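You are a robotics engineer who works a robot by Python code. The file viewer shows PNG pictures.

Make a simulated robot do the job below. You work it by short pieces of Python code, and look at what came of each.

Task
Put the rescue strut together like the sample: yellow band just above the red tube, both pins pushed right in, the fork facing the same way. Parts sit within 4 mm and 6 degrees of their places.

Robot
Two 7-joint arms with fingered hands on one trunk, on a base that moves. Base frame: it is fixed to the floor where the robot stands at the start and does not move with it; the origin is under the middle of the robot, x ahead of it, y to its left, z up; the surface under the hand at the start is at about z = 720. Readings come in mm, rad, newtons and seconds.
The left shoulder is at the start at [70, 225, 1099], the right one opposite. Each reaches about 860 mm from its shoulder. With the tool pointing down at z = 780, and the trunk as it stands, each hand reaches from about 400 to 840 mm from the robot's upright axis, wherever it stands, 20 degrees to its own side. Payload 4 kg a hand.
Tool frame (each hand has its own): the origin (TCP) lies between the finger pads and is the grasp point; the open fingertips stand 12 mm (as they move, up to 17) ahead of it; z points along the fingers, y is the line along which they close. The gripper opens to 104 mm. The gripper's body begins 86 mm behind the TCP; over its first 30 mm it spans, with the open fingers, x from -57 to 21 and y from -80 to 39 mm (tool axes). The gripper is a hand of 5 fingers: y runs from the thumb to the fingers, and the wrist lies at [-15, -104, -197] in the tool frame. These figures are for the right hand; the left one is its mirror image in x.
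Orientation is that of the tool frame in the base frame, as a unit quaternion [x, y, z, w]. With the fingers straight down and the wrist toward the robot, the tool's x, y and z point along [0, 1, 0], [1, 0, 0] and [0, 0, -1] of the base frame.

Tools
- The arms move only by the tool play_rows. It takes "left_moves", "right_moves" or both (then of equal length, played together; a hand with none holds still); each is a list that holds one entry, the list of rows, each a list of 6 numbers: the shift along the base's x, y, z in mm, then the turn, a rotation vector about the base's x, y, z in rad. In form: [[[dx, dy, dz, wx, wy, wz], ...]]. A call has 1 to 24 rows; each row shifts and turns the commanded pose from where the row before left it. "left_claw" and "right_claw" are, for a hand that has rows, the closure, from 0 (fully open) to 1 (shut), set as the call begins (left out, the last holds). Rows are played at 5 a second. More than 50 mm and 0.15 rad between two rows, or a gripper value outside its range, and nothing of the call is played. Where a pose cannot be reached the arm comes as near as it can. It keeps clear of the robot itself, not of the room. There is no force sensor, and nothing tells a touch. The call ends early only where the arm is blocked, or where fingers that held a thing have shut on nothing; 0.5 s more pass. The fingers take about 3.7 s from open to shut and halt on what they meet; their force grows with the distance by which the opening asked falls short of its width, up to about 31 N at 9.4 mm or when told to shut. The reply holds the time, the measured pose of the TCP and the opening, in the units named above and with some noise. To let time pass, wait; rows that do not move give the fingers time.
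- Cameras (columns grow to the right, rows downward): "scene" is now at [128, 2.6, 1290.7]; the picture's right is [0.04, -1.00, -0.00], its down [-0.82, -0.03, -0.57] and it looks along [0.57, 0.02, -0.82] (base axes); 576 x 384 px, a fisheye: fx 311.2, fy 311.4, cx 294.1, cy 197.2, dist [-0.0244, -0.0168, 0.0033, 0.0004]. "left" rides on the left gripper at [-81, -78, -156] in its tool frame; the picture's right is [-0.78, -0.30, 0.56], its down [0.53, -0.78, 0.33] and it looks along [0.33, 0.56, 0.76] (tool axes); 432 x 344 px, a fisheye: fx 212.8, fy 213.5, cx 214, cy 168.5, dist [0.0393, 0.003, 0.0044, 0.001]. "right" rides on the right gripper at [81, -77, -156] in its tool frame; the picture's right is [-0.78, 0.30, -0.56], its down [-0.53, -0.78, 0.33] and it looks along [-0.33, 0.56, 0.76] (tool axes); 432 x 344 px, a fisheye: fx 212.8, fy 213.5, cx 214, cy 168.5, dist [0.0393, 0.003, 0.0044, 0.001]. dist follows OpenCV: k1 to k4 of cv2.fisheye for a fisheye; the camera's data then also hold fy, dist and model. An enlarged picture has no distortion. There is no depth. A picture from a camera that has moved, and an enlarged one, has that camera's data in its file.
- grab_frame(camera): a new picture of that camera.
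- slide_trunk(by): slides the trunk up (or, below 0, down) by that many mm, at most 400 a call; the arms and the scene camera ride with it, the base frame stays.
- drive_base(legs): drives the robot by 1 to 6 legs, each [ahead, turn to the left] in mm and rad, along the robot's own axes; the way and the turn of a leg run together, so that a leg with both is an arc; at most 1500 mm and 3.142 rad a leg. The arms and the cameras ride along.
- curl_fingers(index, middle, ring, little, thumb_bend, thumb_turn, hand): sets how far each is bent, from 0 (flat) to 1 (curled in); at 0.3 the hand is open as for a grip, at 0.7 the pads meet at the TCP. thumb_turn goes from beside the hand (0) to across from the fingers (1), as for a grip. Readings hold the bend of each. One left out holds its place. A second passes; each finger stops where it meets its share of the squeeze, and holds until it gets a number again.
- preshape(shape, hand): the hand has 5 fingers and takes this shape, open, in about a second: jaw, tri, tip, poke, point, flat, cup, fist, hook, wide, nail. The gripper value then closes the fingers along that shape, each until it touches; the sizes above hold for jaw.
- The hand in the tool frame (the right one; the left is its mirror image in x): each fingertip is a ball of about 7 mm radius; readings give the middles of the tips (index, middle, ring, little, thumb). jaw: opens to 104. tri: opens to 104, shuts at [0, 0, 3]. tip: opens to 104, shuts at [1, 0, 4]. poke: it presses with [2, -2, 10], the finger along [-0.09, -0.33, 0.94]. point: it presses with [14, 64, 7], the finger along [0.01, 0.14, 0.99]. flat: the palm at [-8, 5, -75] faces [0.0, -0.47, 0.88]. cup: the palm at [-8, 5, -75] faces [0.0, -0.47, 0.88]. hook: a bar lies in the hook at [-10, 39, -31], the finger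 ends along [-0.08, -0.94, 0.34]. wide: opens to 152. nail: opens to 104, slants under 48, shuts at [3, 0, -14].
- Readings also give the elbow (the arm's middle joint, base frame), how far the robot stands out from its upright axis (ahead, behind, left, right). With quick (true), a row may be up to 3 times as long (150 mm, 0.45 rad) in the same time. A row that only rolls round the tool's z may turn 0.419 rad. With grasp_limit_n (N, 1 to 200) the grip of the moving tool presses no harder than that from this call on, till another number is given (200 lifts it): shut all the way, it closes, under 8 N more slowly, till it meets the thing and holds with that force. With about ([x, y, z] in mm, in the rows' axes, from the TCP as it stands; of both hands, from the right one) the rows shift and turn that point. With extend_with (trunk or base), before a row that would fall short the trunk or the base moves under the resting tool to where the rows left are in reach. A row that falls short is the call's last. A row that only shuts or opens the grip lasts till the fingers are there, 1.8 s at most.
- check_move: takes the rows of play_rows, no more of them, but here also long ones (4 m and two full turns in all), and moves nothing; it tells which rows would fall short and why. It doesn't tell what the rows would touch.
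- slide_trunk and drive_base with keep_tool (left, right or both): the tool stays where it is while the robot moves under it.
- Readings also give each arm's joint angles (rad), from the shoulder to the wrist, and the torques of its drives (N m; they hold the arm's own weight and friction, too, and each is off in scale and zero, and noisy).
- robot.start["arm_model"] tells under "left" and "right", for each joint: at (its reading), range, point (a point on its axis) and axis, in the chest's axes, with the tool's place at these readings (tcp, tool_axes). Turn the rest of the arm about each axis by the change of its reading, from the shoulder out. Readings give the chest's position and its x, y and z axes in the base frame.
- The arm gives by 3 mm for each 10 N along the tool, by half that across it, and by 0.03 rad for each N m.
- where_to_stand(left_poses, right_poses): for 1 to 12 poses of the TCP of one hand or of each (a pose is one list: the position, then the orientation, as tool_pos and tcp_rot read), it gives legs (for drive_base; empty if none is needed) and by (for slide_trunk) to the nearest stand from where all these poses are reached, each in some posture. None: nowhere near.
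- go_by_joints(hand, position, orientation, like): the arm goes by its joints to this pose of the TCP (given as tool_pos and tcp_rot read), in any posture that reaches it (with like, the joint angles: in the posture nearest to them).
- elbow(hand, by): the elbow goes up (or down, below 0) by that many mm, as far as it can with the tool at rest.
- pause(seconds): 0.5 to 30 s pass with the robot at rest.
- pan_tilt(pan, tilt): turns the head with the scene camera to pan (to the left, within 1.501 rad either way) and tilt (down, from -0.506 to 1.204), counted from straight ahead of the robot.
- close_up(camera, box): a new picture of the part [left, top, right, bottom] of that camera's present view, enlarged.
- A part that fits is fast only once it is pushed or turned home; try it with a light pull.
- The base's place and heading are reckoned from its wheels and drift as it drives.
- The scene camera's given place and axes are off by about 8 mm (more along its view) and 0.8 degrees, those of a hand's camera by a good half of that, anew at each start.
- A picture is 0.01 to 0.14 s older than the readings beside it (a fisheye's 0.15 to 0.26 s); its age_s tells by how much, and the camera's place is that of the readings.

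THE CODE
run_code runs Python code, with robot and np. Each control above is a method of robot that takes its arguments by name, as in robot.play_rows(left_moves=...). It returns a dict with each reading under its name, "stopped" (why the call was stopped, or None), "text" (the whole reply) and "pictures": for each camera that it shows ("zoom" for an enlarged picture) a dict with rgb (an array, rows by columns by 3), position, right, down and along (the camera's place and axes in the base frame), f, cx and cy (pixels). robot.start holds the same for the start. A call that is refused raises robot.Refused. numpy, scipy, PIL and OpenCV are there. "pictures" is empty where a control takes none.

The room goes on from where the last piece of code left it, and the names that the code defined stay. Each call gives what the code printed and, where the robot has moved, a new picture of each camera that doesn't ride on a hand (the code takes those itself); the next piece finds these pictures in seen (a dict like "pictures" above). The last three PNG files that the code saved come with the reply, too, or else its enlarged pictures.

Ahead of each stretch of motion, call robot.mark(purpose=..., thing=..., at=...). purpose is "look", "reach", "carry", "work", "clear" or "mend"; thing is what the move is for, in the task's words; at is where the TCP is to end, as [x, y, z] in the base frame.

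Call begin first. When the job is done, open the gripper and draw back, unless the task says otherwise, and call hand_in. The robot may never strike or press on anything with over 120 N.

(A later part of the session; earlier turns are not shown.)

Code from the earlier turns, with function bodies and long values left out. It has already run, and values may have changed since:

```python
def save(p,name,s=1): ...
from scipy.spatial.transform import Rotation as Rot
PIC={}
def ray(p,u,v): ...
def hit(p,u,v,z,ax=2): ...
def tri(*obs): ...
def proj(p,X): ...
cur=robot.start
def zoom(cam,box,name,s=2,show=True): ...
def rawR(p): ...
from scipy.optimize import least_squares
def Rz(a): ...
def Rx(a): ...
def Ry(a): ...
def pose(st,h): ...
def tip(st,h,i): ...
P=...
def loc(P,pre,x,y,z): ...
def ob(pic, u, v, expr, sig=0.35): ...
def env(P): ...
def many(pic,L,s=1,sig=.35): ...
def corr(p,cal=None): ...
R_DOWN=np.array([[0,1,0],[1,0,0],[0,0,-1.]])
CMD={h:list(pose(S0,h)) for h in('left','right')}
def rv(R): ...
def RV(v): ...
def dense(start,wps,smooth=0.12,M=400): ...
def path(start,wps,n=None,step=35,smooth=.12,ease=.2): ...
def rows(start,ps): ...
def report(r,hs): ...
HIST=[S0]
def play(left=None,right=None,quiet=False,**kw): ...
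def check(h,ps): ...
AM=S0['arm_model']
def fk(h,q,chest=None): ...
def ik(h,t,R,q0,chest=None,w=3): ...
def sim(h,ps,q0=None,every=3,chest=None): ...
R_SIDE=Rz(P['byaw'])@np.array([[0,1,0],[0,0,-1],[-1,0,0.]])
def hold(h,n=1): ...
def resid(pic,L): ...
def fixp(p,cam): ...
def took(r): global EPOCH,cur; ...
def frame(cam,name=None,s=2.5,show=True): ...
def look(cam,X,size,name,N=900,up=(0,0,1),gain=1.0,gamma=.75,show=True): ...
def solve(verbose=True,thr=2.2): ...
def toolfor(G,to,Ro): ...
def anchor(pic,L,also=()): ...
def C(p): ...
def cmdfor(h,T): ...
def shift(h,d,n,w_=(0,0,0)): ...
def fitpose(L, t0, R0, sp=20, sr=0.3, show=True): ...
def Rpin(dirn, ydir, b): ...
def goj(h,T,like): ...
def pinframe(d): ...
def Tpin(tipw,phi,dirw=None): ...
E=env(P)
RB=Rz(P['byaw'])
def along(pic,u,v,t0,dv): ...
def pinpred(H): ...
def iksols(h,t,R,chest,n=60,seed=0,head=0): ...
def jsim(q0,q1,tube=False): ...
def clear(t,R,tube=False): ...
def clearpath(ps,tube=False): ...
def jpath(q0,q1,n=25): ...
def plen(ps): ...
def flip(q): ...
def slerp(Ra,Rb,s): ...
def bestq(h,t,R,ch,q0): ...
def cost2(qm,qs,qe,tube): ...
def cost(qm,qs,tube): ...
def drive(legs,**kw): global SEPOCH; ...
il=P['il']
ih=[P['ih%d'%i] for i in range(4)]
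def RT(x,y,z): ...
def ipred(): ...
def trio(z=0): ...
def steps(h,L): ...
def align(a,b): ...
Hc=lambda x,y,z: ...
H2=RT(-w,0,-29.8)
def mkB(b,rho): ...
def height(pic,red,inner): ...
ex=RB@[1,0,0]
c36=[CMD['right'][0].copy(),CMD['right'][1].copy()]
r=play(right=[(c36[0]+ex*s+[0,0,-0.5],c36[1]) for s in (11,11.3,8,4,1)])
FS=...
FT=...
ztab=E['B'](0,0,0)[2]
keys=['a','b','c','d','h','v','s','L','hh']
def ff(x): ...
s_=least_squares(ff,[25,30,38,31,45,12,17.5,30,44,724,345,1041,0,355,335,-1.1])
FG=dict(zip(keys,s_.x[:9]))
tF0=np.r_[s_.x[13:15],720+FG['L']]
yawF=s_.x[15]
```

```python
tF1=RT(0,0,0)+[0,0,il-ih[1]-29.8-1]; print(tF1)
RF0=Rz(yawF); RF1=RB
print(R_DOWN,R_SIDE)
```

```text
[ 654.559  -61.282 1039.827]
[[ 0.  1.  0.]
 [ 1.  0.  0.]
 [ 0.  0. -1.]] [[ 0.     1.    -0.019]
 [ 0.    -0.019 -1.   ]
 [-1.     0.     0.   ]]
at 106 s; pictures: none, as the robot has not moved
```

```python
qL=np.array(cur['left_joint angles']); lo,hi=np.array(AM['left']['range']).T
def follow(h,ps,q):
    worst=0;mm=9;ez=9999
    for t_,R_ in ps:
        q,e=ik(h,t_,R_,q); worst=max(worst,e); mm=min(mm,np.minimum(q-lo,hi-q).min()); ez=min(ez,fk(h,q)[2][3][2])
    return q,worst,mm,ez
for th in [0,15,30,45]:
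  for ps_ in [0,15,30]:
    # B: y_tool along +x_F, hand leaning from +y_F by th, pitched by ps_
    Rg=Rx(np.radians(-th))@Ry(np.radians(-ps_))@R_DOWN
    tg=np.array([0,15,14.])
    T0=(tF0+RF0@tg,RF0@Rg); T1=(tF1+RF1@tg+[0,0,35],RF1@Rg)
    p0=path(CMD['left'],[(CMD['left'][0]+[0,70,0],CMD['left'][1]),(T0[0]+[0,0,90],T0[1]),T0],n=14)
    q0,e0,m0,z0=follow('left',p0,qL)
    p1=path(T0,[(T0[0]+[0,0,100],T0[1]),T1],n=14)
    q1,e1,m1,z1=follow('left',p1,q0)
    print(th,ps_,'pick',q0.round(2),'e%.1f m%.2f z%d'%(e0,m0,z0),fk('left',q0)[2][5].round(),'| place',q1.round(2),'e%.1f m%.2f'%(e1,m1),fk('left',q1)[2][5].round())
```

```text
0 0 pick [ 1.89  1.39 -2.57  2.24 -2.26  0.43 -3.  ] e147.7 m0.00 z1046 [308. 348. 932.] | place [ 2.12  0.01 -1.9   1.03 -1.48  1.23 -2.14] e114.3 m0.00 [ 551.  -29. 1286.]
0 15 pick [ 1.67  1.43 -2.57  1.8  -2.86 -0.54 -2.51] e133.2 m0.00 z1045 [310. 475. 845.] | place [ 2.21  0.08 -2.    1.34 -1.75  1.06 -1.78] e142.6 m0.00 [ 503.  -29. 1252.]
0 30 pick [ 1.67  1.47 -2.57  1.68 -2.86 -0.87 -2.49] e85.7 m0.00 z1045 [306. 520. 841.] | place [ 2.01  0.18 -1.78  1.56 -2.32  1.27 -1.58] e95.6 m0.00 [ 466.  -28. 1207.]
15 0 pick [ 1.57  1.18 -2.57  1.59 -2.86 -0.66 -2.19] e182.7 m0.00 z1045 [367. 474. 820.] | place [ 2.17  0.14 -2.01  1.19 -1.31  0.96 -2.03] e196.7 m0.00 [ 552.   21. 1276.]
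15 15 pick [ 1.59  1.24 -2.57  1.51 -2.86 -0.91 -2.17] e129.9 m0.00 z1045 [363. 517. 828.] | place [ 2.13  0.23 -1.91  1.45 -1.86  0.97 -1.61] e141.7 m0.00 [ 504.   13. 1243.]
15 30 pick [ 1.63  1.36 -2.57  1.55 -2.86 -1.02 -2.2 ] e78.6 m0.00 z1045 [335. 536. 836.] | place [ 2.    0.27 -1.78  1.64 -2.36  1.16 -1.34] e88.8 m0.00 [ 467.    2. 1200.]
30 0 pick [ 1.41  0.9  -2.57  0.97 -2.86 -1.39 -1.78] e158.3 m0.00 z1045 [465. 544. 808.] | place [ 2.39  0.13 -2.57  1.47 -2.86 -0.17 -0.01] e170.4 m0.00 [ 544.  100. 1203.]
30 15 pick [ 1.52  1.1  -2.57  1.27 -2.86 -1.22 -1.88] e111.5 m0.00 z1045 [407. 542. 820.] | place [ 2.13  0.33 -1.96  1.55 -1.93  0.75 -1.36] e122.6 m0.00 [ 505.   51. 1223.]
30 30 pick [ 1.6   1.28 -2.57  1.44 -2.86 -1.17 -1.94] e64.7 m0.00 z1045 [359. 548. 832.] | place [ 2.15  0.29 -2.02  1.7  -2.39  0.92 -0.89] e74.3 m0.00 [ 467.   29. 1184.]
45 0 pick [ 1.27  0.73 -2.57  0.59 -2.86 -1.78 -1.52] e124.1 m0.00 z1002 [513. 553. 806.] | place [ 2.38  0.15 -2.57  1.43 -2.86 -0.22  0.13] e134.0 m0.00 [ 552.  110. 1210.]
45 15 pick [ 1.46  1.   -2.57  1.11 -2.86 -1.44 -1.63] e85.6 m0.00 z1045 [435. 550. 814.] | place [ 2.39  0.21 -2.43  1.63 -2.3   0.27 -0.48] e95.1 m0.00 [ 505.   83. 1194.]
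45 30 pick [ 1.56  1.21 -2.57  1.35 -2.86 -1.29 -1.69] e46.3 m0.00 z1045 [375. 555. 827.] | place [ 1.94  0.41 -1.83  1.76 -2.59  0.95 -0.75] e54.8 m0.00 [ 467.   52. 1162.]
at 106 s; pictures: none, as the robot has not moved
```

```python
mid=(lo+hi)/2; half=(hi-lo)/2
def ikc(h,t,R,q0,chest=None):
    lo_,hi_=np.array(AM[h]['range']).T; q0=np.clip(q0,lo_+1e-3,hi_-1e-3)
    def f(q):
        a,b,pts,_=fk(h,q,chest); m=np.minimum(q-lo_,hi_-q)
        return np.r_[a-t,300*rv(b@R.T),3*np.maximum(0,.7-m),.02*np.maximum(0,850-pts[3][2])]
    s=least_squares(f,q0,bounds=(lo_,hi_),max_nfev=60); return s.x,np.linalg.norm(s.fun[:6])
seeds=[[.5,.5,-.4,1.9,.4,-1.5,.5],[.5,.9,-1,1.9,.8,-1.5,-1.],[.5,.9,-1,1.9,-2.3,1.5,-2.],[.5,.9,-1,1.9,-2.3,1.5,2.]]
def best(T):
    out=[]
    for s0 in seeds:
        q,e=ikc('left',*T,np.array(s0))
        if e<1 and not any(np.abs(q-o[0]).max()<.5 for o in out): out.append((q,np.minimum(q-lo,hi-q).min()))
    return out
import time; t_=time.time()
for th in [0,20,40]:
  for ps_ in [0,15]:
    Rg=Rx(np.radians(-th))@Ry(np.radians(-ps_))@R_DOWN
    tg=np.array([0,15,14.])
    T0=(tF0+RF0@tg,RF0@Rg); T1=(tF1+RF1@tg+[0,0,35],RF1@Rg)
    print(th,ps_,'pick',[(q.round(2).tolist(),round(m,2)) for q,m in best(T0)])
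    print('     place',[(q.round(2).tolist(),round(m,2)) for q,m in best(T1)])
print(time.time()-t_)
```

```text
0 0 pick [([-0.45, 1.27, 0.19, 2.03, 1.71, -1.01, -0.91], np.float64(0.48)), ([0.01, 1.63, -0.51, 2.03, 2.01, -0.65, -1.06], np.float64(0.48)), ([0.04, 1.62, -0.54, 2.03, -1.13, 0.65, 2.09], np.float64(0.48))]
     place [([2.02, 0.04, -1.7, 1.03, 1.47, -1.34, 1.0], np.float64(0.44)), ([2.02, 0.04, -1.7, 1.03, -1.67, 1.34, -2.14], np.float64(0.44))]
0 15 pick [([1.34, 1.64, -1.92, 1.93, 2.53, -0.65, -1.63], np.float64(0.33)), ([-0.68, 2.07, -0.34, 1.93, -2.58, -0.63, -2.6], np.float64(0.28)), ([0.06, 1.68, -0.73, 1.93, -0.4, 0.59, 1.34], np.float64(0.58))]
     place [([1.96, 0.14, -1.64, 1.34, 1.1, -1.32, 1.26], np.float64(0.54)), ([1.96, 0.14, -1.64, 1.34, -2.04, 1.32, -1.88], np.float64(0.54))]
20 0 pick [([0.06, 1.23, -0.25, 1.76, 1.92, -1.31, -0.88], np.float64(0.7)), ([0.2, 1.33, -0.48, 1.76, -1.12, 1.2, 2.21], np.float64(0.75))]
     place [([1.8, 0.23, -1.38, 1.23, 1.31, -1.26, 1.14], np.float64(0.63)), ([1.91, 0.24, -1.57, 1.23, -1.68, 1.15, -1.98], np.float64(0.64))]
20 15 pick [([-0.21, 1.21, -0.03, 1.71, 2.16, -1.2, -1.11], np.float64(0.7)), ([-0.96, 2.26, -0.22, 1.71, -2.55, -0.97, -2.28], np.float64(0.19)), ([0.09, 1.45, -0.56, 1.71, -0.68, 1.0, 1.83], np.float64(0.81))]
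     place [([1.7, 0.28, -1.31, 1.49, 0.91, -1.29, 1.38], np.float64(0.68)), ([1.78, 0.3, -1.43, 1.49, -2.16, 1.22, -1.71], np.float64(0.7)), ([2.13, 0.27, -1.92, 1.49, 1.26, -0.9, 1.61], np.float64(0.65))]
40 0 pick [([0.68, 1.23, -1.01, 1.46, 2.25, -1.44, -0.92], np.float64(0.57)), ([0.86, 1.26, -1.25, 1.46, -0.81, 1.39, 2.18], np.float64(0.62))]
     place [([1.46, 0.3, -0.96, 1.38, 1.11, -1.23, 1.19], np.float64(0.7)), ([1.46, 0.3, -0.96, 1.38, -2.03, 1.23, -1.96], np.float64(0.7))]
40 15 pick [([0.14, 1.14, -0.36, 1.45, 2.26, -1.45, -0.95], np.float64(0.56)), ([0.44, 1.29, -0.85, 1.45, -0.65, 1.32, 2.05], np.float64(0.69))]
     place [([1.35, 0.3, -0.92, 1.6, 0.71, -1.25, 1.41], np.float64(0.7)), ([1.75, 0.44, -1.49, 1.6, -2.18, 0.93, -1.41], np.float64(0.68)), ([2.03, 0.42, -1.87, 1.6, 1.07, -0.7, 1.92], np.float64(0.7))]
1.9674975872039795
at 106 s; pictures: none, as the robot has not moved
```

```python
def follow(h,ps,q):
    worst=0;mm=9;ez=9999;trav=0
    for t_,R_ in ps:
        q2,e=ikc(h,t_,R_,q); trav+=np.abs(q2-q).sum(); q=q2; worst=max(worst,e); mm=min(mm,np.minimum(q-lo,hi-q).min()); ez=min(ez,fk(h,q)[2][3][2])
        if e>10: break
    return q,worst,mm,ez,trav
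t_=time.time()
for k in [0,90,180,270]:
 for th in [-40,-20,0,20,40]:
    ps_=0
    Rg=Rz(np.radians(k))@Rx(np.radians(-th))@Ry(np.radians(-ps_))@R_DOWN
    tg=np.array([0,0,16.])
    T0=(tF0+RF0@tg,RF0@Rg)
    p0=path(CMD['left'],[(CMD['left'][0]+[0,70,0],CMD['left'][1]),(T0[0]+[0,0,90],T0[1]),T0],n=10)
    q0,e0,m0,z0,tr0=follow('left',p0,qL)
    if e0>3: print(k,th,'pick no',round(e0)); continue
    print(k,th,'pick',q0.round(2),'m%.2f z%d tr%.1f'%(m0,z0,tr0),fk('left',q0)[2][5].round(),fk('left',q0)[2][3].round())
    for fl in (0,180):
        R1=RF1@Rz(np.radians(fl)); T1=(tF1+R1@tg+[0,0,35],R1@Rg)
        p1=path(T0,[(T0[0]+[0,0,100],T0[1]),T1],n=10)
        q1,e1,m1,z1,tr1=follow('left',p1,q0)
        if e1<3: print('      place',fl,q1.round(2),'m%.2f tr%.1f'%(m1,tr1),fk('left',q1)[2][5].round())
print(time.time()-t_)
```

```text
0 -40 pick no 25
0 -20 pick no 28
0 0 pick no 21
0 20 pick no 71
0 40 pick no 42
90 -40 pick [ 1.61  0.79 -2.32  2.3  -2.37  1.9  -1.26] m0.08 z1061 tr8.2 [310. 186. 926.] [ 313.  448. 1093.]
90 -20 pick no 8
90 0 pick no 21
90 20 pick no 11
90 40 pick [ 1.9   2.06 -2.57  2.3  -2.65  0.32 -1.64] m0.00 z1005 tr12.1 [201. 416. 907.] [ -62.  522. 1033.]
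180 -40 pick [ 1.6   0.84 -2.16  1.61 -1.28  1.87 -0.64] m0.08 z1063 tr7.2 [504. 291. 926.] [ 303.  459. 1093.]
180 -20 pick [ 1.65  0.93 -2.13  1.9  -1.51  1.79 -0.29] m0.17 z1051 tr8.1 [448. 264. 956.] [ 280.  480. 1102.]
      place 180 [ 2.06 -0.26 -1.88  0.7  -1.64  1.49 -2.37] m0.11 tr7.1 [ 549. -113. 1281.]
180 0 pick [ 1.64  0.97 -2.13  2.13 -1.77  1.78  0.07] m0.17 z958 tr10.9 [386. 235. 963.] [ 269.  488. 1099.]
      place 180 [ 2.02 -0.01 -1.7   0.98 -1.66  1.35 -2.14] m0.16 tr7.2 [ 550.  -44. 1288.]
180 20 pick [ 1.57  0.93 -2.18  2.3  -2.06  1.85  0.46] m0.03 z909 tr12.9 [326. 206. 946.] [ 280.  480. 1085.]
      place 180 [ 1.92  0.2  -1.57  1.2  -1.68  1.15 -1.97] m0.10 tr7.7 [ 552.   22. 1271.]
180 40 pick no 13
270 -40 pick no 84
270 -20 pick no 25
270 0 pick no 44
270 20 pick no 54
270 40 pick no 66
5.080986976623535
at 106 s; pictures: none, as the robot has not moved
```

```python
print(cur['left_fingertips'],cur['left_bend'],cur['left_shape'])
tR,RR=CMD['right']
TRr=(np.array([590,-200,1000.]),Rz(.45)@RR)
pR=steps('right',[ex*1.5,ex*2,ex*2,ex*2])+path((tR+ex*2,RR),[(tR-45*RR[:,2]-10*ex,RR),TRr],n=9)
check('right',pR); qq=sim('right',pR,None,4)
camR=TRr[0]+TRr[1]@[81,-77,-156]; d=tF1+[0,0,15]-camR; dn=d/np.linalg.norm(d)
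print('cam',camR,d,[np.degrees(np.arcsin(dn@TRr[1]@a)).round() for a in([-0.78,0.30,-0.56],[-0.53,-0.78,0.33])])
tL,RL=CMD['left']
TLr=(tL-85*RL[:,2]+[-8,0,0],RL)
pL=steps('left',[[0,0,-1]]*5)+path((tL+[0,0,-1],RL),[(tL-45*RL[:,2],RL),TLr],n=8)
check('left',pL); qr=sim('left',pL,None,4)
thF=np.radians(18)
Rg=Rx(-thF)@R_DOWN
tg=np.array([0,-17,14.])-Rg@[0,-3,7]
T0=(tF0+RF0@tg,RF0@Rg); Tpre=(T0[0]-75*T0[1][:,2]+[0,0,10],T0[1])
for seed in ([0.06,1.23,-0.25,1.76,1.92,-1.31,-0.88],[0.9,1.3,-1.2,1.76,2.2,-1.0,-0.88]):
    qp,e=ik('left',*Tpre,np.array(seed)); print(Tpre[0],qp.round(2),e)
    for s in np.linspace(0,1,11):
        t_,R_,pts,_=fk('left',qr+(qp-qr)*s); print(' %.1f'%s,'tcp',t_.round(),'cam',(t_+R_@[-81,-78,-156]).round(),'wr',pts[5].round(),'elb',pts[3].round())
```

```text
[[-6.6, 22.5, 4.7], [11.6, 22.9, 4.4], [27.4, 20.0, -0.6], [42.4, 23.1, -12.8], [0.8, -28.3, 2.9]] [0.58, 0.58, 0.61, 0.6, 0.55, 1.0] jaw
every row is in reach
right fingertips at the last pose, as now bent (base frame): [[602.0, -206.0, 990.0], [590.0, -197.0, 982.0], [531.0, -236.0, 1005.0], [519.0, -234.0, 1004.0], [590.0, -195.0, 1018.0]]
0 [ 0.43  0.01 -0.37  1.99  0.06 -1.54  2.97] e0.0 elb [ 225. -220.  805.] wr [ 426. -114. 1016.]
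4 [ 0.41  0.02 -0.37  2.03  0.07 -1.56  2.97] e0.0 elb [ 219. -224.  802.] wr [ 416. -118. 1017.]
8 [ 0.44  0.17 -0.14  2.18  0.45 -1.71  2.78] e0.0 elb [ 225. -278.  810.] wr [ 400. -214. 1059.]
12 [ 0.64  0.32  0.09  1.96  0.89 -1.84  2.49] e0.0 elb [ 272. -331.  858.] wr [ 446. -326. 1116.]
cam [ 549.953 -352.935 1108.78 ] [104.607 291.653 -53.953] [np.float64(-17.0), np.float64(28.0)]
every row is in reach
left fingertips at the last pose, as now bent (base frame): [[674.0, 15.0, 1005.0], [675.0, 17.0, 987.0], [672.0, 23.0, 971.0], [675.0, 37.0, 958.0], [623.0, 18.0, 999.0]]
0 [ 1.36  0.52 -1.56  1.45 -2.31 -0.02 -1.06] e0.0 elb [ 359.  372. 1035.] wr [558. 136. 998.]
4 [ 1.36  0.52 -1.56  1.45 -2.31 -0.02 -1.06] e0.0 elb [ 359.  372. 1035.] wr [558. 136. 998.]
8 [ 1.46  0.62 -1.69  1.48 -2.3  -0.11 -0.99] e0.0 elb [ 348.  399. 1063.] wr [ 559.  179. 1003.]
12 [ 1.53  0.71 -1.79  1.52 -2.31 -0.19 -0.93] e0.0 elb [ 331.  426. 1083.] wr [ 552.  221. 1008.]
[363.838 336.305 851.402] [-0.    1.41 -0.07  1.91  2.06 -1.3  -0.77] 0.05605952673005837
 0.0 tcp [652.  21. 999.] cam [ 578.  168. 1099.] wr [ 552.  221. 1008.] elb [ 331.  426. 1083.]
 0.1 tcp [ 665.   63. 1046.] cam [ 597.  239. 1082.] wr [540. 240. 991.] elb [ 313.  444. 1049.]
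 0.2 tcp [ 691.  146. 1071.] cam [ 601.  313. 1039.] wr [526. 265. 977.] elb [ 289.  460. 1021.]
 0.3 tcp [ 713.  254. 1056.] cam [583. 374. 981.] wr [511. 295. 967.] elb [261. 476. 999.]
 0.4 tcp [ 711.  359. 1003.] cam [545. 414. 923.] wr [494. 328. 962.] elb [230. 491. 985.]
 0.5 tcp [681. 439. 929.] cam [495. 431. 881.] wr [474. 361. 961.] elb [199. 505. 979.]
 0.6 tcp [628. 480. 856.] cam [443. 429. 864.] wr [453. 393. 965.] elb [169. 518. 980.]
 0.7 tcp [561. 480. 802.] cam [394. 417. 875.] wr [433. 420. 976.] elb [142. 528. 987.]
 0.8 tcp [491. 446. 781.] cam [355. 404. 910.] wr [414. 442. 991.] elb [ 118.  538. 1001.]
 0.9 tcp [424. 394. 798.] cam [325. 395. 963.] wr [ 398.  457. 1011.] elb [ 101.  545. 1020.]
 1.0 tcp [364. 336. 851.] cam [ 304.  394. 1025.] wr [ 387.  463. 1034.] elb [  89.  550. 1041.]
[363.838 336.305 851.402] [ 0.96  1.55 -1.14  1.91  2.2  -1.17 -0.86] 0.011391771060009616
 0.0 tcp [652.  21. 999.] cam [ 578.  168. 1099.] wr [ 552.  221. 1008.] elb [ 331.  426. 1083.]
 0.1 tcp [ 668.   69. 1043.] cam [ 598.  241. 1093.] wr [ 542.  249. 1002.] elb [ 313.  447. 1071.]
 0.2 tcp [ 694.  145. 1071.] cam [ 604.  315. 1065.] wr [530. 278. 997.] elb [ 292.  467. 1061.]
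 0.3 tcp [ 716.  239. 1068.] cam [ 592.  378. 1021.] wr [516. 306. 994.] elb [ 269.  485. 1054.]
 0.4 tcp [ 721.  335. 1031.] cam [560. 421. 972.] wr [501. 334. 992.] elb [ 245.  501. 1049.]
 0.5 tcp [700. 414. 969.] cam [514. 442. 930.] wr [484. 360. 994.] elb [ 220.  515. 1048.]
 0.6 tcp [651. 461. 897.] cam [460. 442. 905.] wr [466. 386. 997.] elb [ 195.  527. 1050.]
 0.7 tcp [582. 469. 835.] cam [407. 428. 904.] wr [ 447.  409. 1003.] elb [ 169.  538. 1055.]
 0.8 tcp [503. 442. 801.] cam [362. 409. 927.] wr [ 427.  430. 1011.] elb [ 143.  545. 1063.]
 0.9 tcp [428. 392. 806.] cam [328. 396. 970.] wr [ 407.  448. 1021.] elb [ 119.  551. 1074.]
 1.0 tcp [364. 336. 851.] cam [ 304.  394. 1025.] wr [ 387.  463. 1034.] elb [  95.  555. 1089.]
at 106 s; pictures: scene
```

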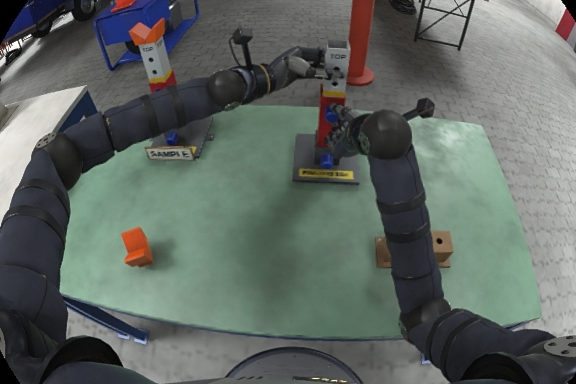

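```python
thF=np.radians(10)
RF0=Rz(yawF+np.pi)
Rg=Rx(-thF)@R_DOWN
tg=np.array([0,-16,13.])-Rg@[0,-3,3.5]
T0=(tF0+RF0@tg,RF0@Rg); Tpre=(T0[0]-70*T0[1][:,2],T0[1])
qp,e=ikc('left',*Tpre,np.array([1.64,0.97,-2.13,2.13,-1.77,1.78,0.07])); print(Tpre[0],qp.round(2),e)
print(ikc('left',*T0,qp))
for s in np.linspace(0,1,11):
    t_,R_,pts,_=fk('left',qr+(qp-qr)*s); print(' %.1f'%s,'tcp',t_.round(),'cam',(t_+R_@[-81,-78,-156]).round(),'wr',pts[5].round(),'elb',pts[3].round())
for nm,p_ in zip('imrlt',[[-6.6,25,4.7],[11.6,25,4.4],[27.4,25,-0.6],[42.4,25,-12.8],[0.8,-31,2.9]]): print(nm,(tg+Rg@p_).round(1))
```

```text
[356.654 339.534 834.799] [ 1.87  1.   -2.19  2.31 -1.74  1.86  0.21] 0.02638282790160038
(array([ 1.609,  0.981, -2.128,  2.188, -1.93 ,  1.799,  0.206]), np.float64(0.022702779248555325))
 0.0 tcp [652.  21. 999.] cam [ 578.  168. 1099.] wr [ 552.  221. 1008.] elb [ 331.  426. 1083.]
 0.1 tcp [653.  33. 969.] cam [ 587.  167. 1091.] wr [ 536.  219. 1011.] elb [ 325.  434. 1091.]
 0.2 tcp [646.  52. 937.] cam [ 591.  170. 1078.] wr [ 518.  218. 1014.] elb [ 319.  441. 1098.]
 0.3 tcp [631.  75. 903.] cam [ 590.  178. 1061.] wr [ 501.  218. 1016.] elb [ 313.  449. 1106.]
 0.4 tcp [608. 105. 872.] cam [ 583.  190. 1042.] wr [ 482.  218. 1017.] elb [ 306.  456. 1112.]
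 0.5 tcp [577. 139. 844.] cam [ 569.  205. 1024.] wr [ 463.  219. 1019.] elb [ 298.  463. 1119.]
 0.6 tcp [539. 176. 823.] cam [ 550.  222. 1009.] wr [ 443.  220. 1020.] elb [ 290.  469. 1125.]
 0.7 tcp [496. 217. 810.] cam [525. 241. 999.] wr [ 422.  221. 1021.] elb [ 282.  476. 1130.]
 0.8 tcp [449. 259. 807.] cam [497. 260. 994.] wr [ 401.  222. 1023.] elb [ 274.  482. 1134.]
 0.9 tcp [402. 300. 816.] cam [468. 277. 995.] wr [ 379.  223. 1024.] elb [ 265.  488. 1139.]
 1.0 tcp [357. 340. 835.] cam [ 438.  292. 1002.] wr [ 357.  224. 1027.] elb [ 256.  494. 1142.]
i [ 28.  -22.7  13. ]
m [28.  -4.7 10.1]
r [28.  11.7 12.3]
l [28.  28.6 21.7]
t [-28.  -15.1  13.5]
at 106 s; pictures: none, as the robot has not moved
```

```python
robot.mark(purpose='clear',thing='upper pin and inner tube',at=[float(x) for x in TRr[0]])
r=play(left=steps('left',[[0,0,-1]]*4),right=steps('right',[ex*1.5]+[ex*2]*3),left_claw=0.2,right_claw=0.5)
print(cur['left_fingertips'],cur['right_fingertips'])
tg=np.array([0,-16.5,12.5])-Rg@[0,-3,3.5]
T0=(tF0+RF0@tg,RF0@Rg); Tpre=(T0[0]-62*T0[1][:,2],T0[1])
tL,RL=CMD['left']; tR,RR=CMD['right']
def Rs(s): return fk('left',qr+(qp-qr)*s)[1]
def orth(R): return Rot.from_matrix(R).as_matrix()
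wl=[(tL-55*RL[:,2]+[-2,0,0],RL),(np.array([625,60,975.]),orth(Rs(.2))),(np.array([540,165,925.]),orth(Rs(.5))),(np.array([425,280,872.]),orth(Rs(.82))),Tpre]
pL=path(CMD['left'],wl,n=24,ease=.12,smooth=.08)
pR=path(CMD['right'],[(tR-45*RR[:,2]-10*ex,RR),TRr],n=14)
print(np.linalg.norm(np.array(rows(CMD['left'],pL))[:,3:],axis=1).max())
check('left',pL); sim('left',pL,None,3); check('right',pR)
look('scene',H2+[-10,0,25],170,'s39_a',N=900)
look('right',H2+[-15,0,20],190,'r39_a',N=900)
```

```text
t 108.0 stopped None chest [-1.8, 1.9, 1098.2] base [-2.5, 1.1, -0.004]
left [660.1 -65.1 988.2] err [ 1.3 -1.7 -0.5] [ 0.     0.003 -0.001] open 82.2 
  q [1.356, 0.511, -1.553, 1.435, -2.314, -0.017, -1.059] elbow [357.6, 372.4, 1034.9] 
  tq [18.87, -1.13, 8.11, 1.56, -0.02, -1.11, -0.14]
right [612.5 -63.  901.6] err [1.247 0.421 1.189] [0.001 0.003 0.002] open 51.9 
  q [0.438, 0.009, -0.365, 1.983, 0.072, -1.539, 2.965] elbow [228.3, -217.5, 806.4] 
  tq [13.08, -2.47, 1.63, 6.3, -0.34, 0.89, 0.13]
[[-5.9, 49.3, 4.0], [10.7, 48.8, 3.8], [28.1, 48.6, -0.5], [42.4, 50.0, -14.8], [-0.5, -50.9, 2.8]] [[8.8, 33.1, 4.1], [-9.5, 33.8, 4.8], [-25.7, -7.3, -55.4], [-36.1, -8.0, -62.1], [-0.2, -34.4, 3.0]]
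0.11705681180675546
every row is in reach
left fingertips at the last pose, as now bent (base frame): [[343.0, 387.0, 823.0], [328.0, 380.0, 820.0], [312.0, 372.0, 821.0], [296.0, 366.0, 833.0], [380.0, 295.0, 823.0]]
0 [ 1.38  0.54 -1.59  1.45 -2.31 -0.04 -1.05] e0.0 elb [ 356.  380. 1043.] wr [558. 148. 999.]
3 [ 1.49  0.72 -1.7   1.61 -2.24  0.04 -0.94] e0.0 elb [ 328.  430. 1075.] wr [ 533.  204. 1019.]
6 [ 1.59  0.86 -1.74  1.81 -2.09  0.36 -0.81] e0.0 elb [ 298.  464. 1100.] wr [ 493.  227. 1053.]
9 [ 1.67  0.97 -1.76  1.99 -2.03  0.72 -0.62] e0.0 elb [ 270.  489. 1115.] wr [ 450.  238. 1079.]
12 [ 1.75  1.03 -1.79  2.09 -1.89  1.03 -0.48] e0.0 elb [ 252.  500. 1128.] wr [ 425.  244. 1099.]
15 [ 1.82  1.06 -1.84  2.19 -1.84  1.36 -0.29] e0.0 elb [ 241.  506. 1137.] wr [ 397.  239. 1104.]
18 [ 1.84  1.06 -1.91  2.24 -1.76  1.63 -0.1 ] e0.0 elb [ 240.  506. 1139.] wr [ 383.  235. 1091.]
21 [ 1.79  1.03 -2.04  2.29 -1.78  1.85  0.13] e0.0 elb [ 250.  501. 1129.] wr [ 365.  226. 1041.]
23 [ 1.75  1.02 -2.08  2.29 -1.79  1.9   0.21] e0.0 elb [ 255.  499. 1122.] wr [ 359.  225. 1018.]
every row is in reach
right fingertips at the last pose, as now bent (base frame): [[605.0, -209.0, 971.0], [591.0, -199.0, 967.0], [537.0, -228.0, 1007.0], [524.0, -227.0, 1006.0], [588.0, -190.0, 1033.0]]
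at 108 s; pictures: scene, s39_a.png, r39_a.png
```

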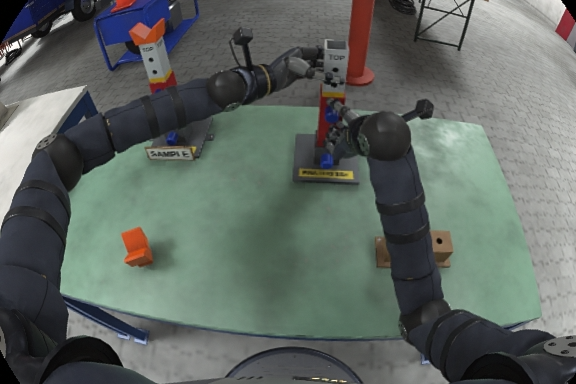

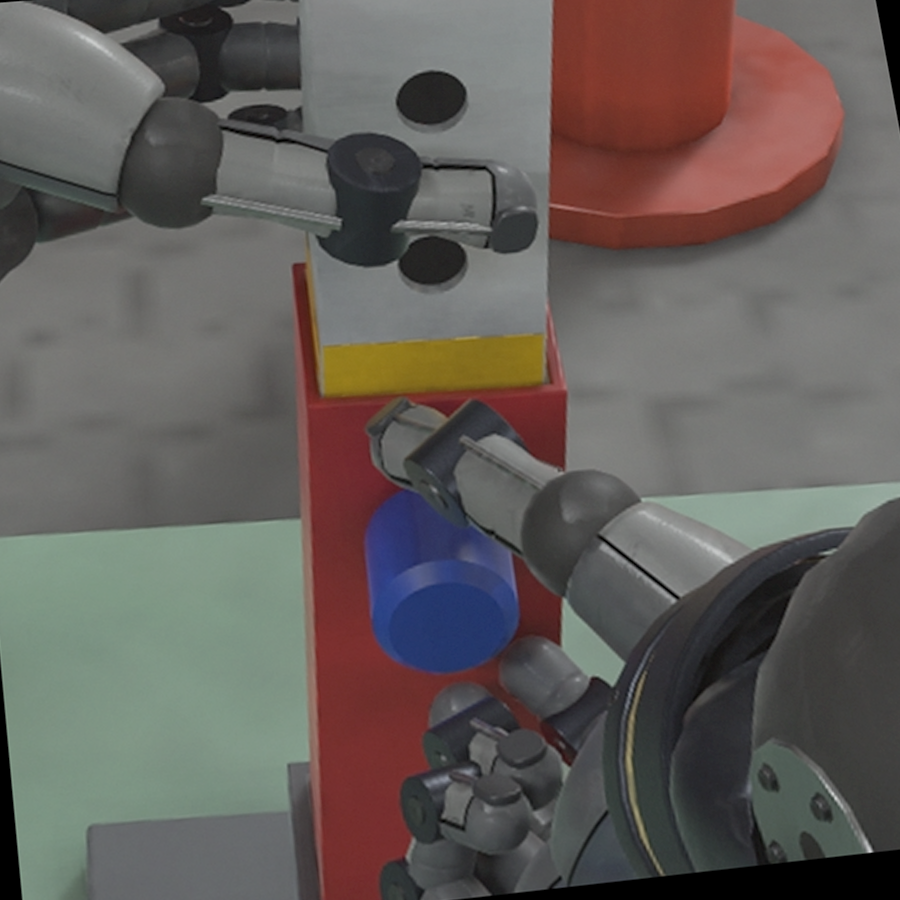

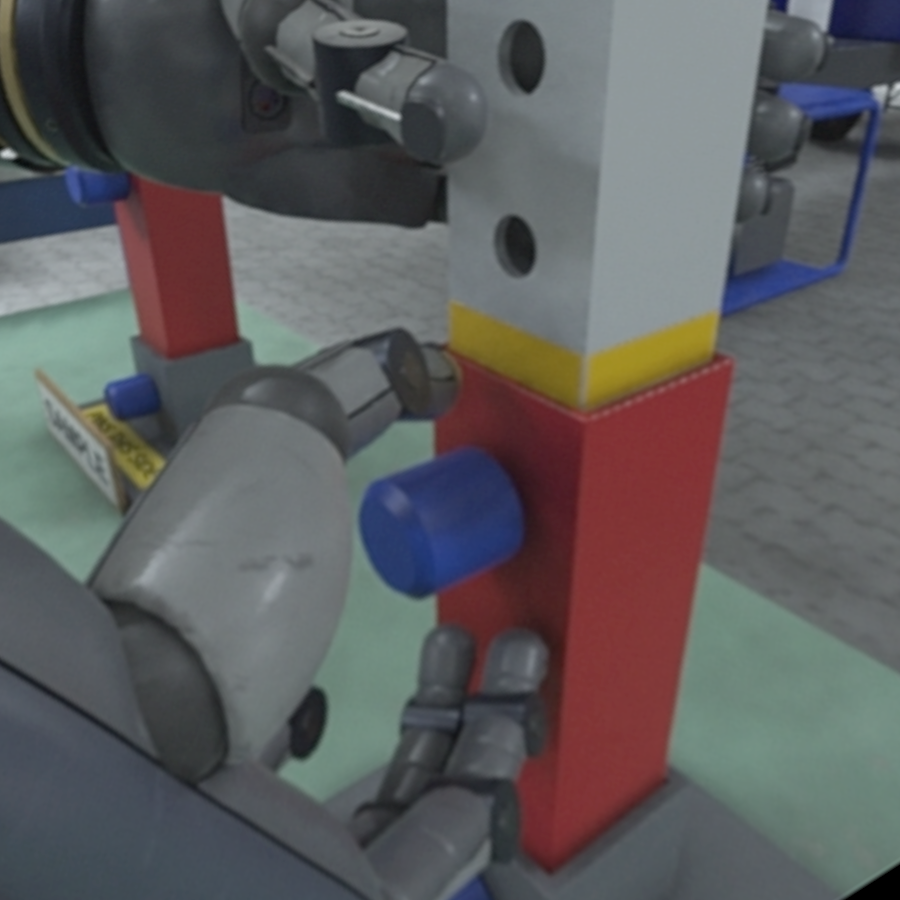

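```python
def TF(t,yaw): R=Rz(yaw); return (np.array(t,float)+R@tg,R@Rg)
y0=yawF+np.pi; y1=-0.018
def carry(T0_,n=22,end=4):
    return path(T0_,[(T0_[0]+[0,0,30],T0_[1]),TF([420,265,860],y0+(y1-y0)*.25),TF([530,115,1010],y0+(y1-y0)*.68),TF(tF1+[-45,60,52],y0+(y1-y0)*.95),TF(tF1+[0,0,48],y1),TF(tF1+[0,0,30+end],y1)],n=n,ease=.12,smooth=.08)
pc=carry(T0,12)
check('left',pL[1::2][1:]+[T0]+pc)
q_=sim('left',pL[-1:],ikc('left',*Tpre,qp)[0]); q_=sim('left',[T0]+carry(T0,24),q_,3)
```

```text
every row is in reach
left fingertips at the last pose, as now bent (base frame): [[706.0, -86.0, 1086.0], [707.0, -69.0, 1083.0], [707.0, -52.0, 1084.0], [708.0, -34.0, 1096.0], [607.0, -78.0, 1086.0]]
0 [ 1.83  0.99 -2.18  2.29 -1.77  1.85  0.22] e0.0 elb [ 259.  494. 1138.] wr [ 359.  225. 1018.]
0 [ 1.69  0.93 -2.24  2.18 -1.89  1.73  0.23] e0.0 elb [ 277.  483. 1112.] wr [369. 230. 957.]
3 [ 1.8   0.92 -2.19  2.23 -1.83  1.8   0.14] e0.0 elb [ 278.  480. 1135.] wr [ 371.  214. 1004.]
6 [ 1.9   0.8  -2.11  2.23 -1.83  1.81 -0.11] e0.0 elb [ 299.  453. 1167.] wr [ 378.  174. 1055.]
9 [ 2.    0.7  -2.02  2.18 -1.81  1.77 -0.41] e0.0 elb [ 313.  425. 1200.] wr [ 387.  138. 1108.]
12 [ 2.07  0.6  -1.92  2.07 -1.81  1.68 -0.74] e0.0 elb [ 319.  399. 1227.] wr [ 403.  107. 1163.]
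15 [ 2.1   0.52 -1.83  1.89 -1.79  1.56 -1.12] e0.0 elb [ 326.  373. 1245.] wr [ 429.   81. 1217.]
18 [ 2.09  0.38 -1.74  1.62 -1.74  1.41 -1.52] e0.0 elb [ 342.  331. 1251.] wr [ 469.   48. 1265.]
21 [ 2.04  0.18 -1.66  1.24 -1.66  1.3  -1.92] e0.0 elb [ 362.  266. 1244.] wr [ 523.    6. 1298.]
24 [ 1.97  0.04 -1.65  1.02 -1.66  1.24 -2.06] e0.0 elb [ 373.  220. 1226.] wr [ 554.  -26. 1282.]
at 108 s; pictures: scene
```

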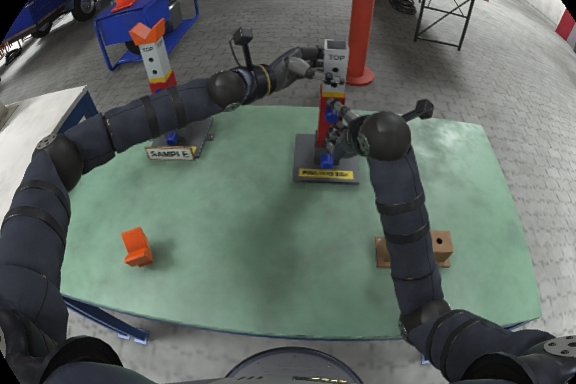

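```python
robot.mark(purpose='reach',thing='fork',at=[float(x) for x in T0[0]])
r=play(left=pL,right=pR)
look('left',tF0+[0,0,20],220,'l40_fork',N=1100)
look('scene',tF0+[0,0,30],220,'s40_fork',N=1100)
look('right',tF1+[0,0,-60],300,'r40_top',N=900)
```

```text
t 113.2 stopped None chest [-0.7, 0.6, 1097.0] base [-2.5, 1.1, -0.004]
left [358.4 340.7 825.5] err [ 0.04   0.355 -0.921] [ 0.002  0.    -0.002] open 82.4 
  q [1.721, 1.03, -2.046, 2.29, -1.805, 1.923, 0.195] elbow [249.4, 499.6, 1116.9] 
  tq [10.81, -1.67, 5.24, 1.11, -0.06, 0.69, -0.17]
right [ 590.5 -200.7 1000.2] err [ 0.5 -0.7  0.2] [ 0.004  0.006 -0.003] open 51.6 
  q [0.642, 0.358, 0.073, 1.953, 0.922, -1.81, 2.513] elbow [270.6, -344.5, 859.6] 
  tq [14.34, 3.11, 2.47, 4.72, 0.11, 0.87, 0.1]
at 113 s; pictures: scene, l40_fork.png, s40_fork.png, r40_top.png
```

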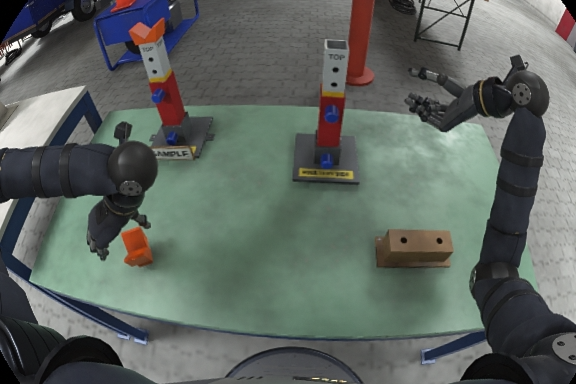

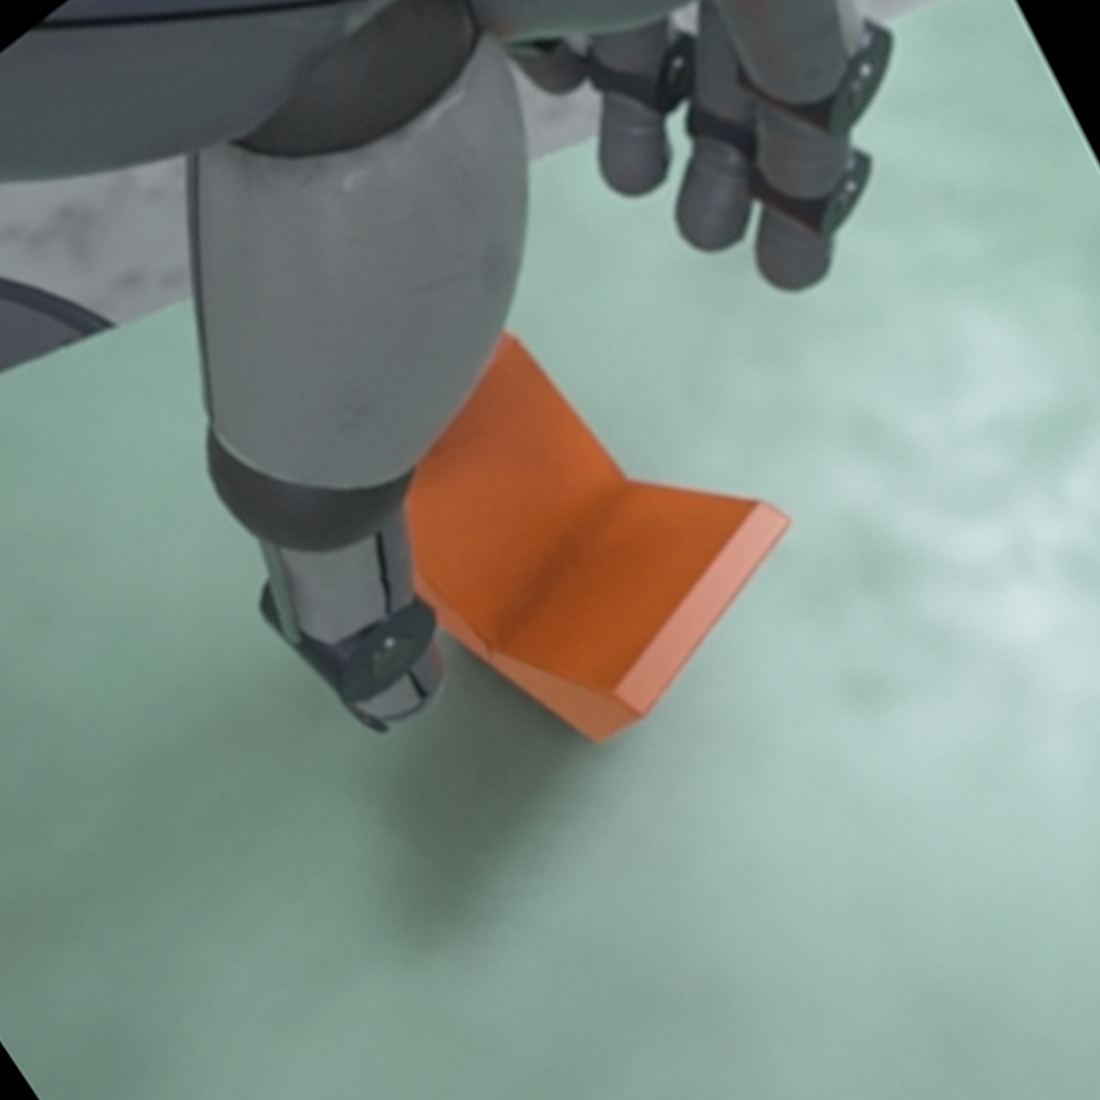

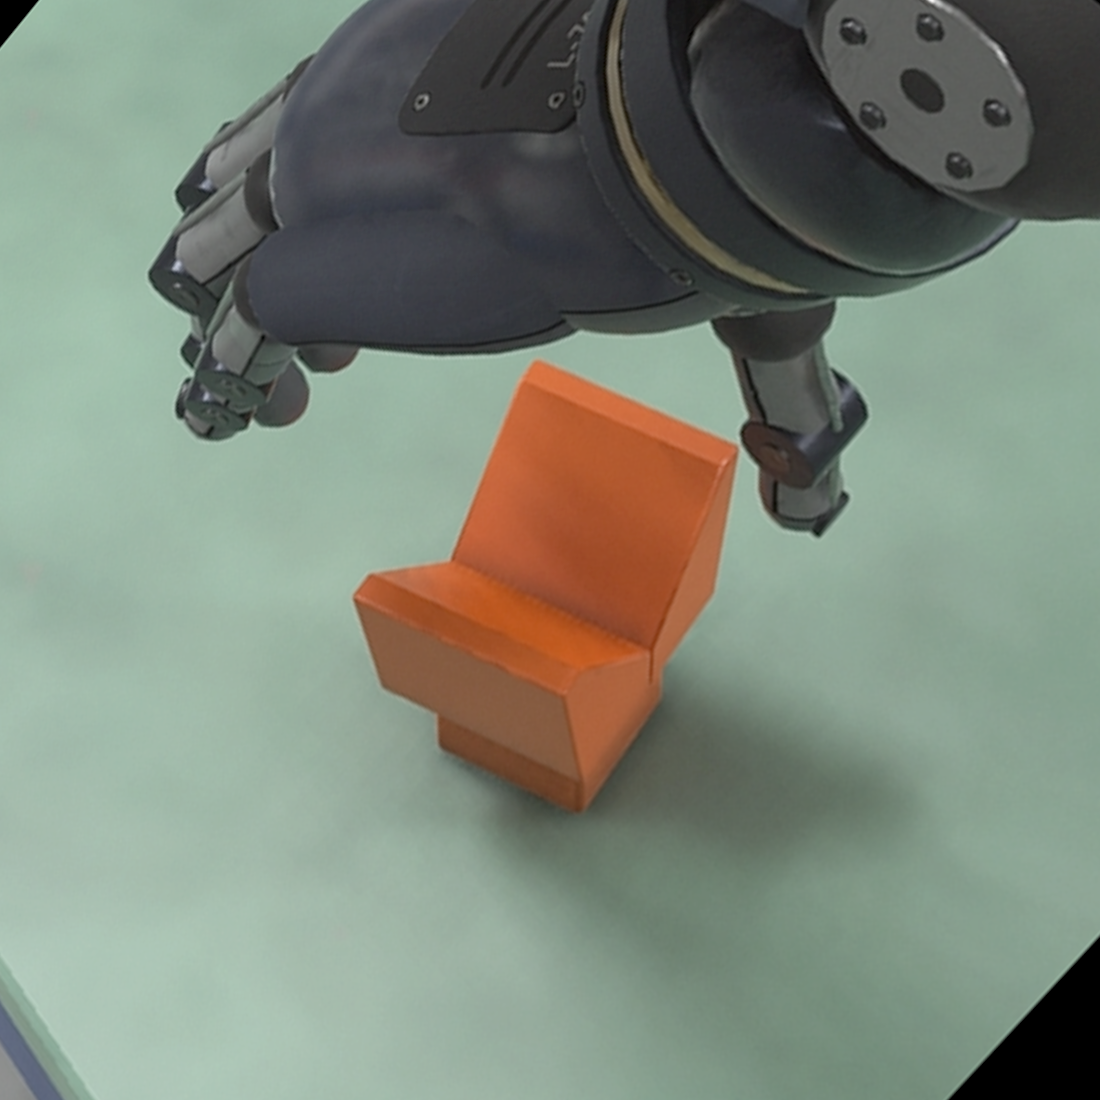

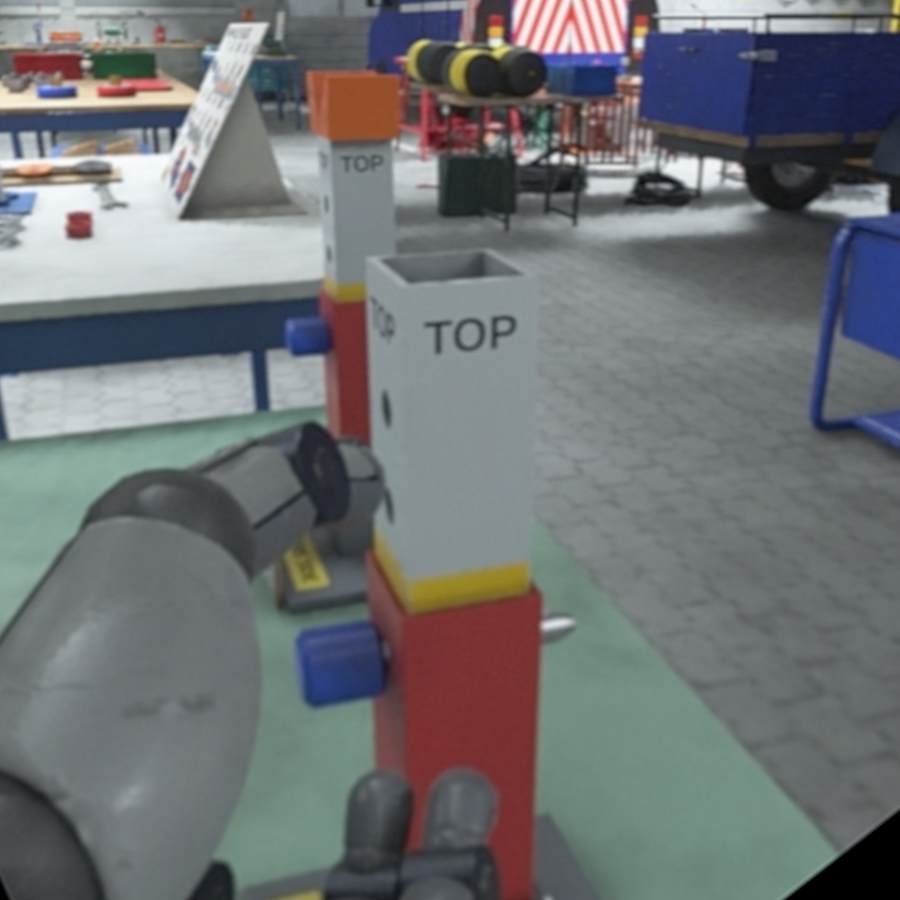

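```python
def FP(e): return np.array(eval(e,dict(FG)),float)
Ll=[('l40_fork',u,v,FP(e)) for u,v,e in[(793,519,'a,-c,h'),(763,500,'a,-d,h'),(643,717,'-a,-c,h'),(612,693,'-a,-d,h'),(600,742,'-a,-b,0'),(492,651,'-a,0,v'),(627,479,'a,0,v'),(517,337,'a,d,h')]]
Ls=[('s40_fork',u,v,FP(e)) for u,v,e in[(535,358,'a,-c,h'),(740,447,'-a,-c,h'),(352,596,'a,c,h'),(563,697,'-a,c,h'),(450,560,'a,0,v'),(651,650,'-a,0,v'),(383,687,'a,b,0'),(582,783,'-a,b,0'),(438,747,'s,s,-L'),(580,813,'-s,s,-L')]]
for p_,u,v,X in Ll:
    o,d=ray(C(p_),u,v); w_=tF0+RF0@X-o; print(-(w_-d*(w_@d)).round(1),end=' ')
tf,Rf=fitpose(Ll+Ls,tF0,RF0); print(tf-tF0,rv(Rf@RF0.T))
look('scene',tF1+[0,0,0],90,'s40_top',N=900)
look('right',tF1+[0,0,0],90,'r40_top2',N=900)
look('right',H2+[20,0,0],130,'r40_pin',N=900)
```

```text
[0.2 2.2 0.8] [0.3 2.1 0.7] [-0.   2.5  0.5] [-0.3  2.6  0.5] [0.  2.9 0.4] [ 1.   2.6 -0.1] [0.4 1.9 0.4] [0.4 2.2 0.3] res mm [0.9  0.81 0.69 1.02 1.2  0.73 0.82 1.26 1.12 1.64 0.6  0.74 0.78 0.8  0.62 0.62 0.64 0.37] sd [0.105 0.129 0.189 0.003 0.003 0.002]
[ 0.452  1.887 -1.503] [-0.001 -0.009  0.009]
at 113 s; pictures: s40_top.png, r40_top2.png, r40_pin.png
```

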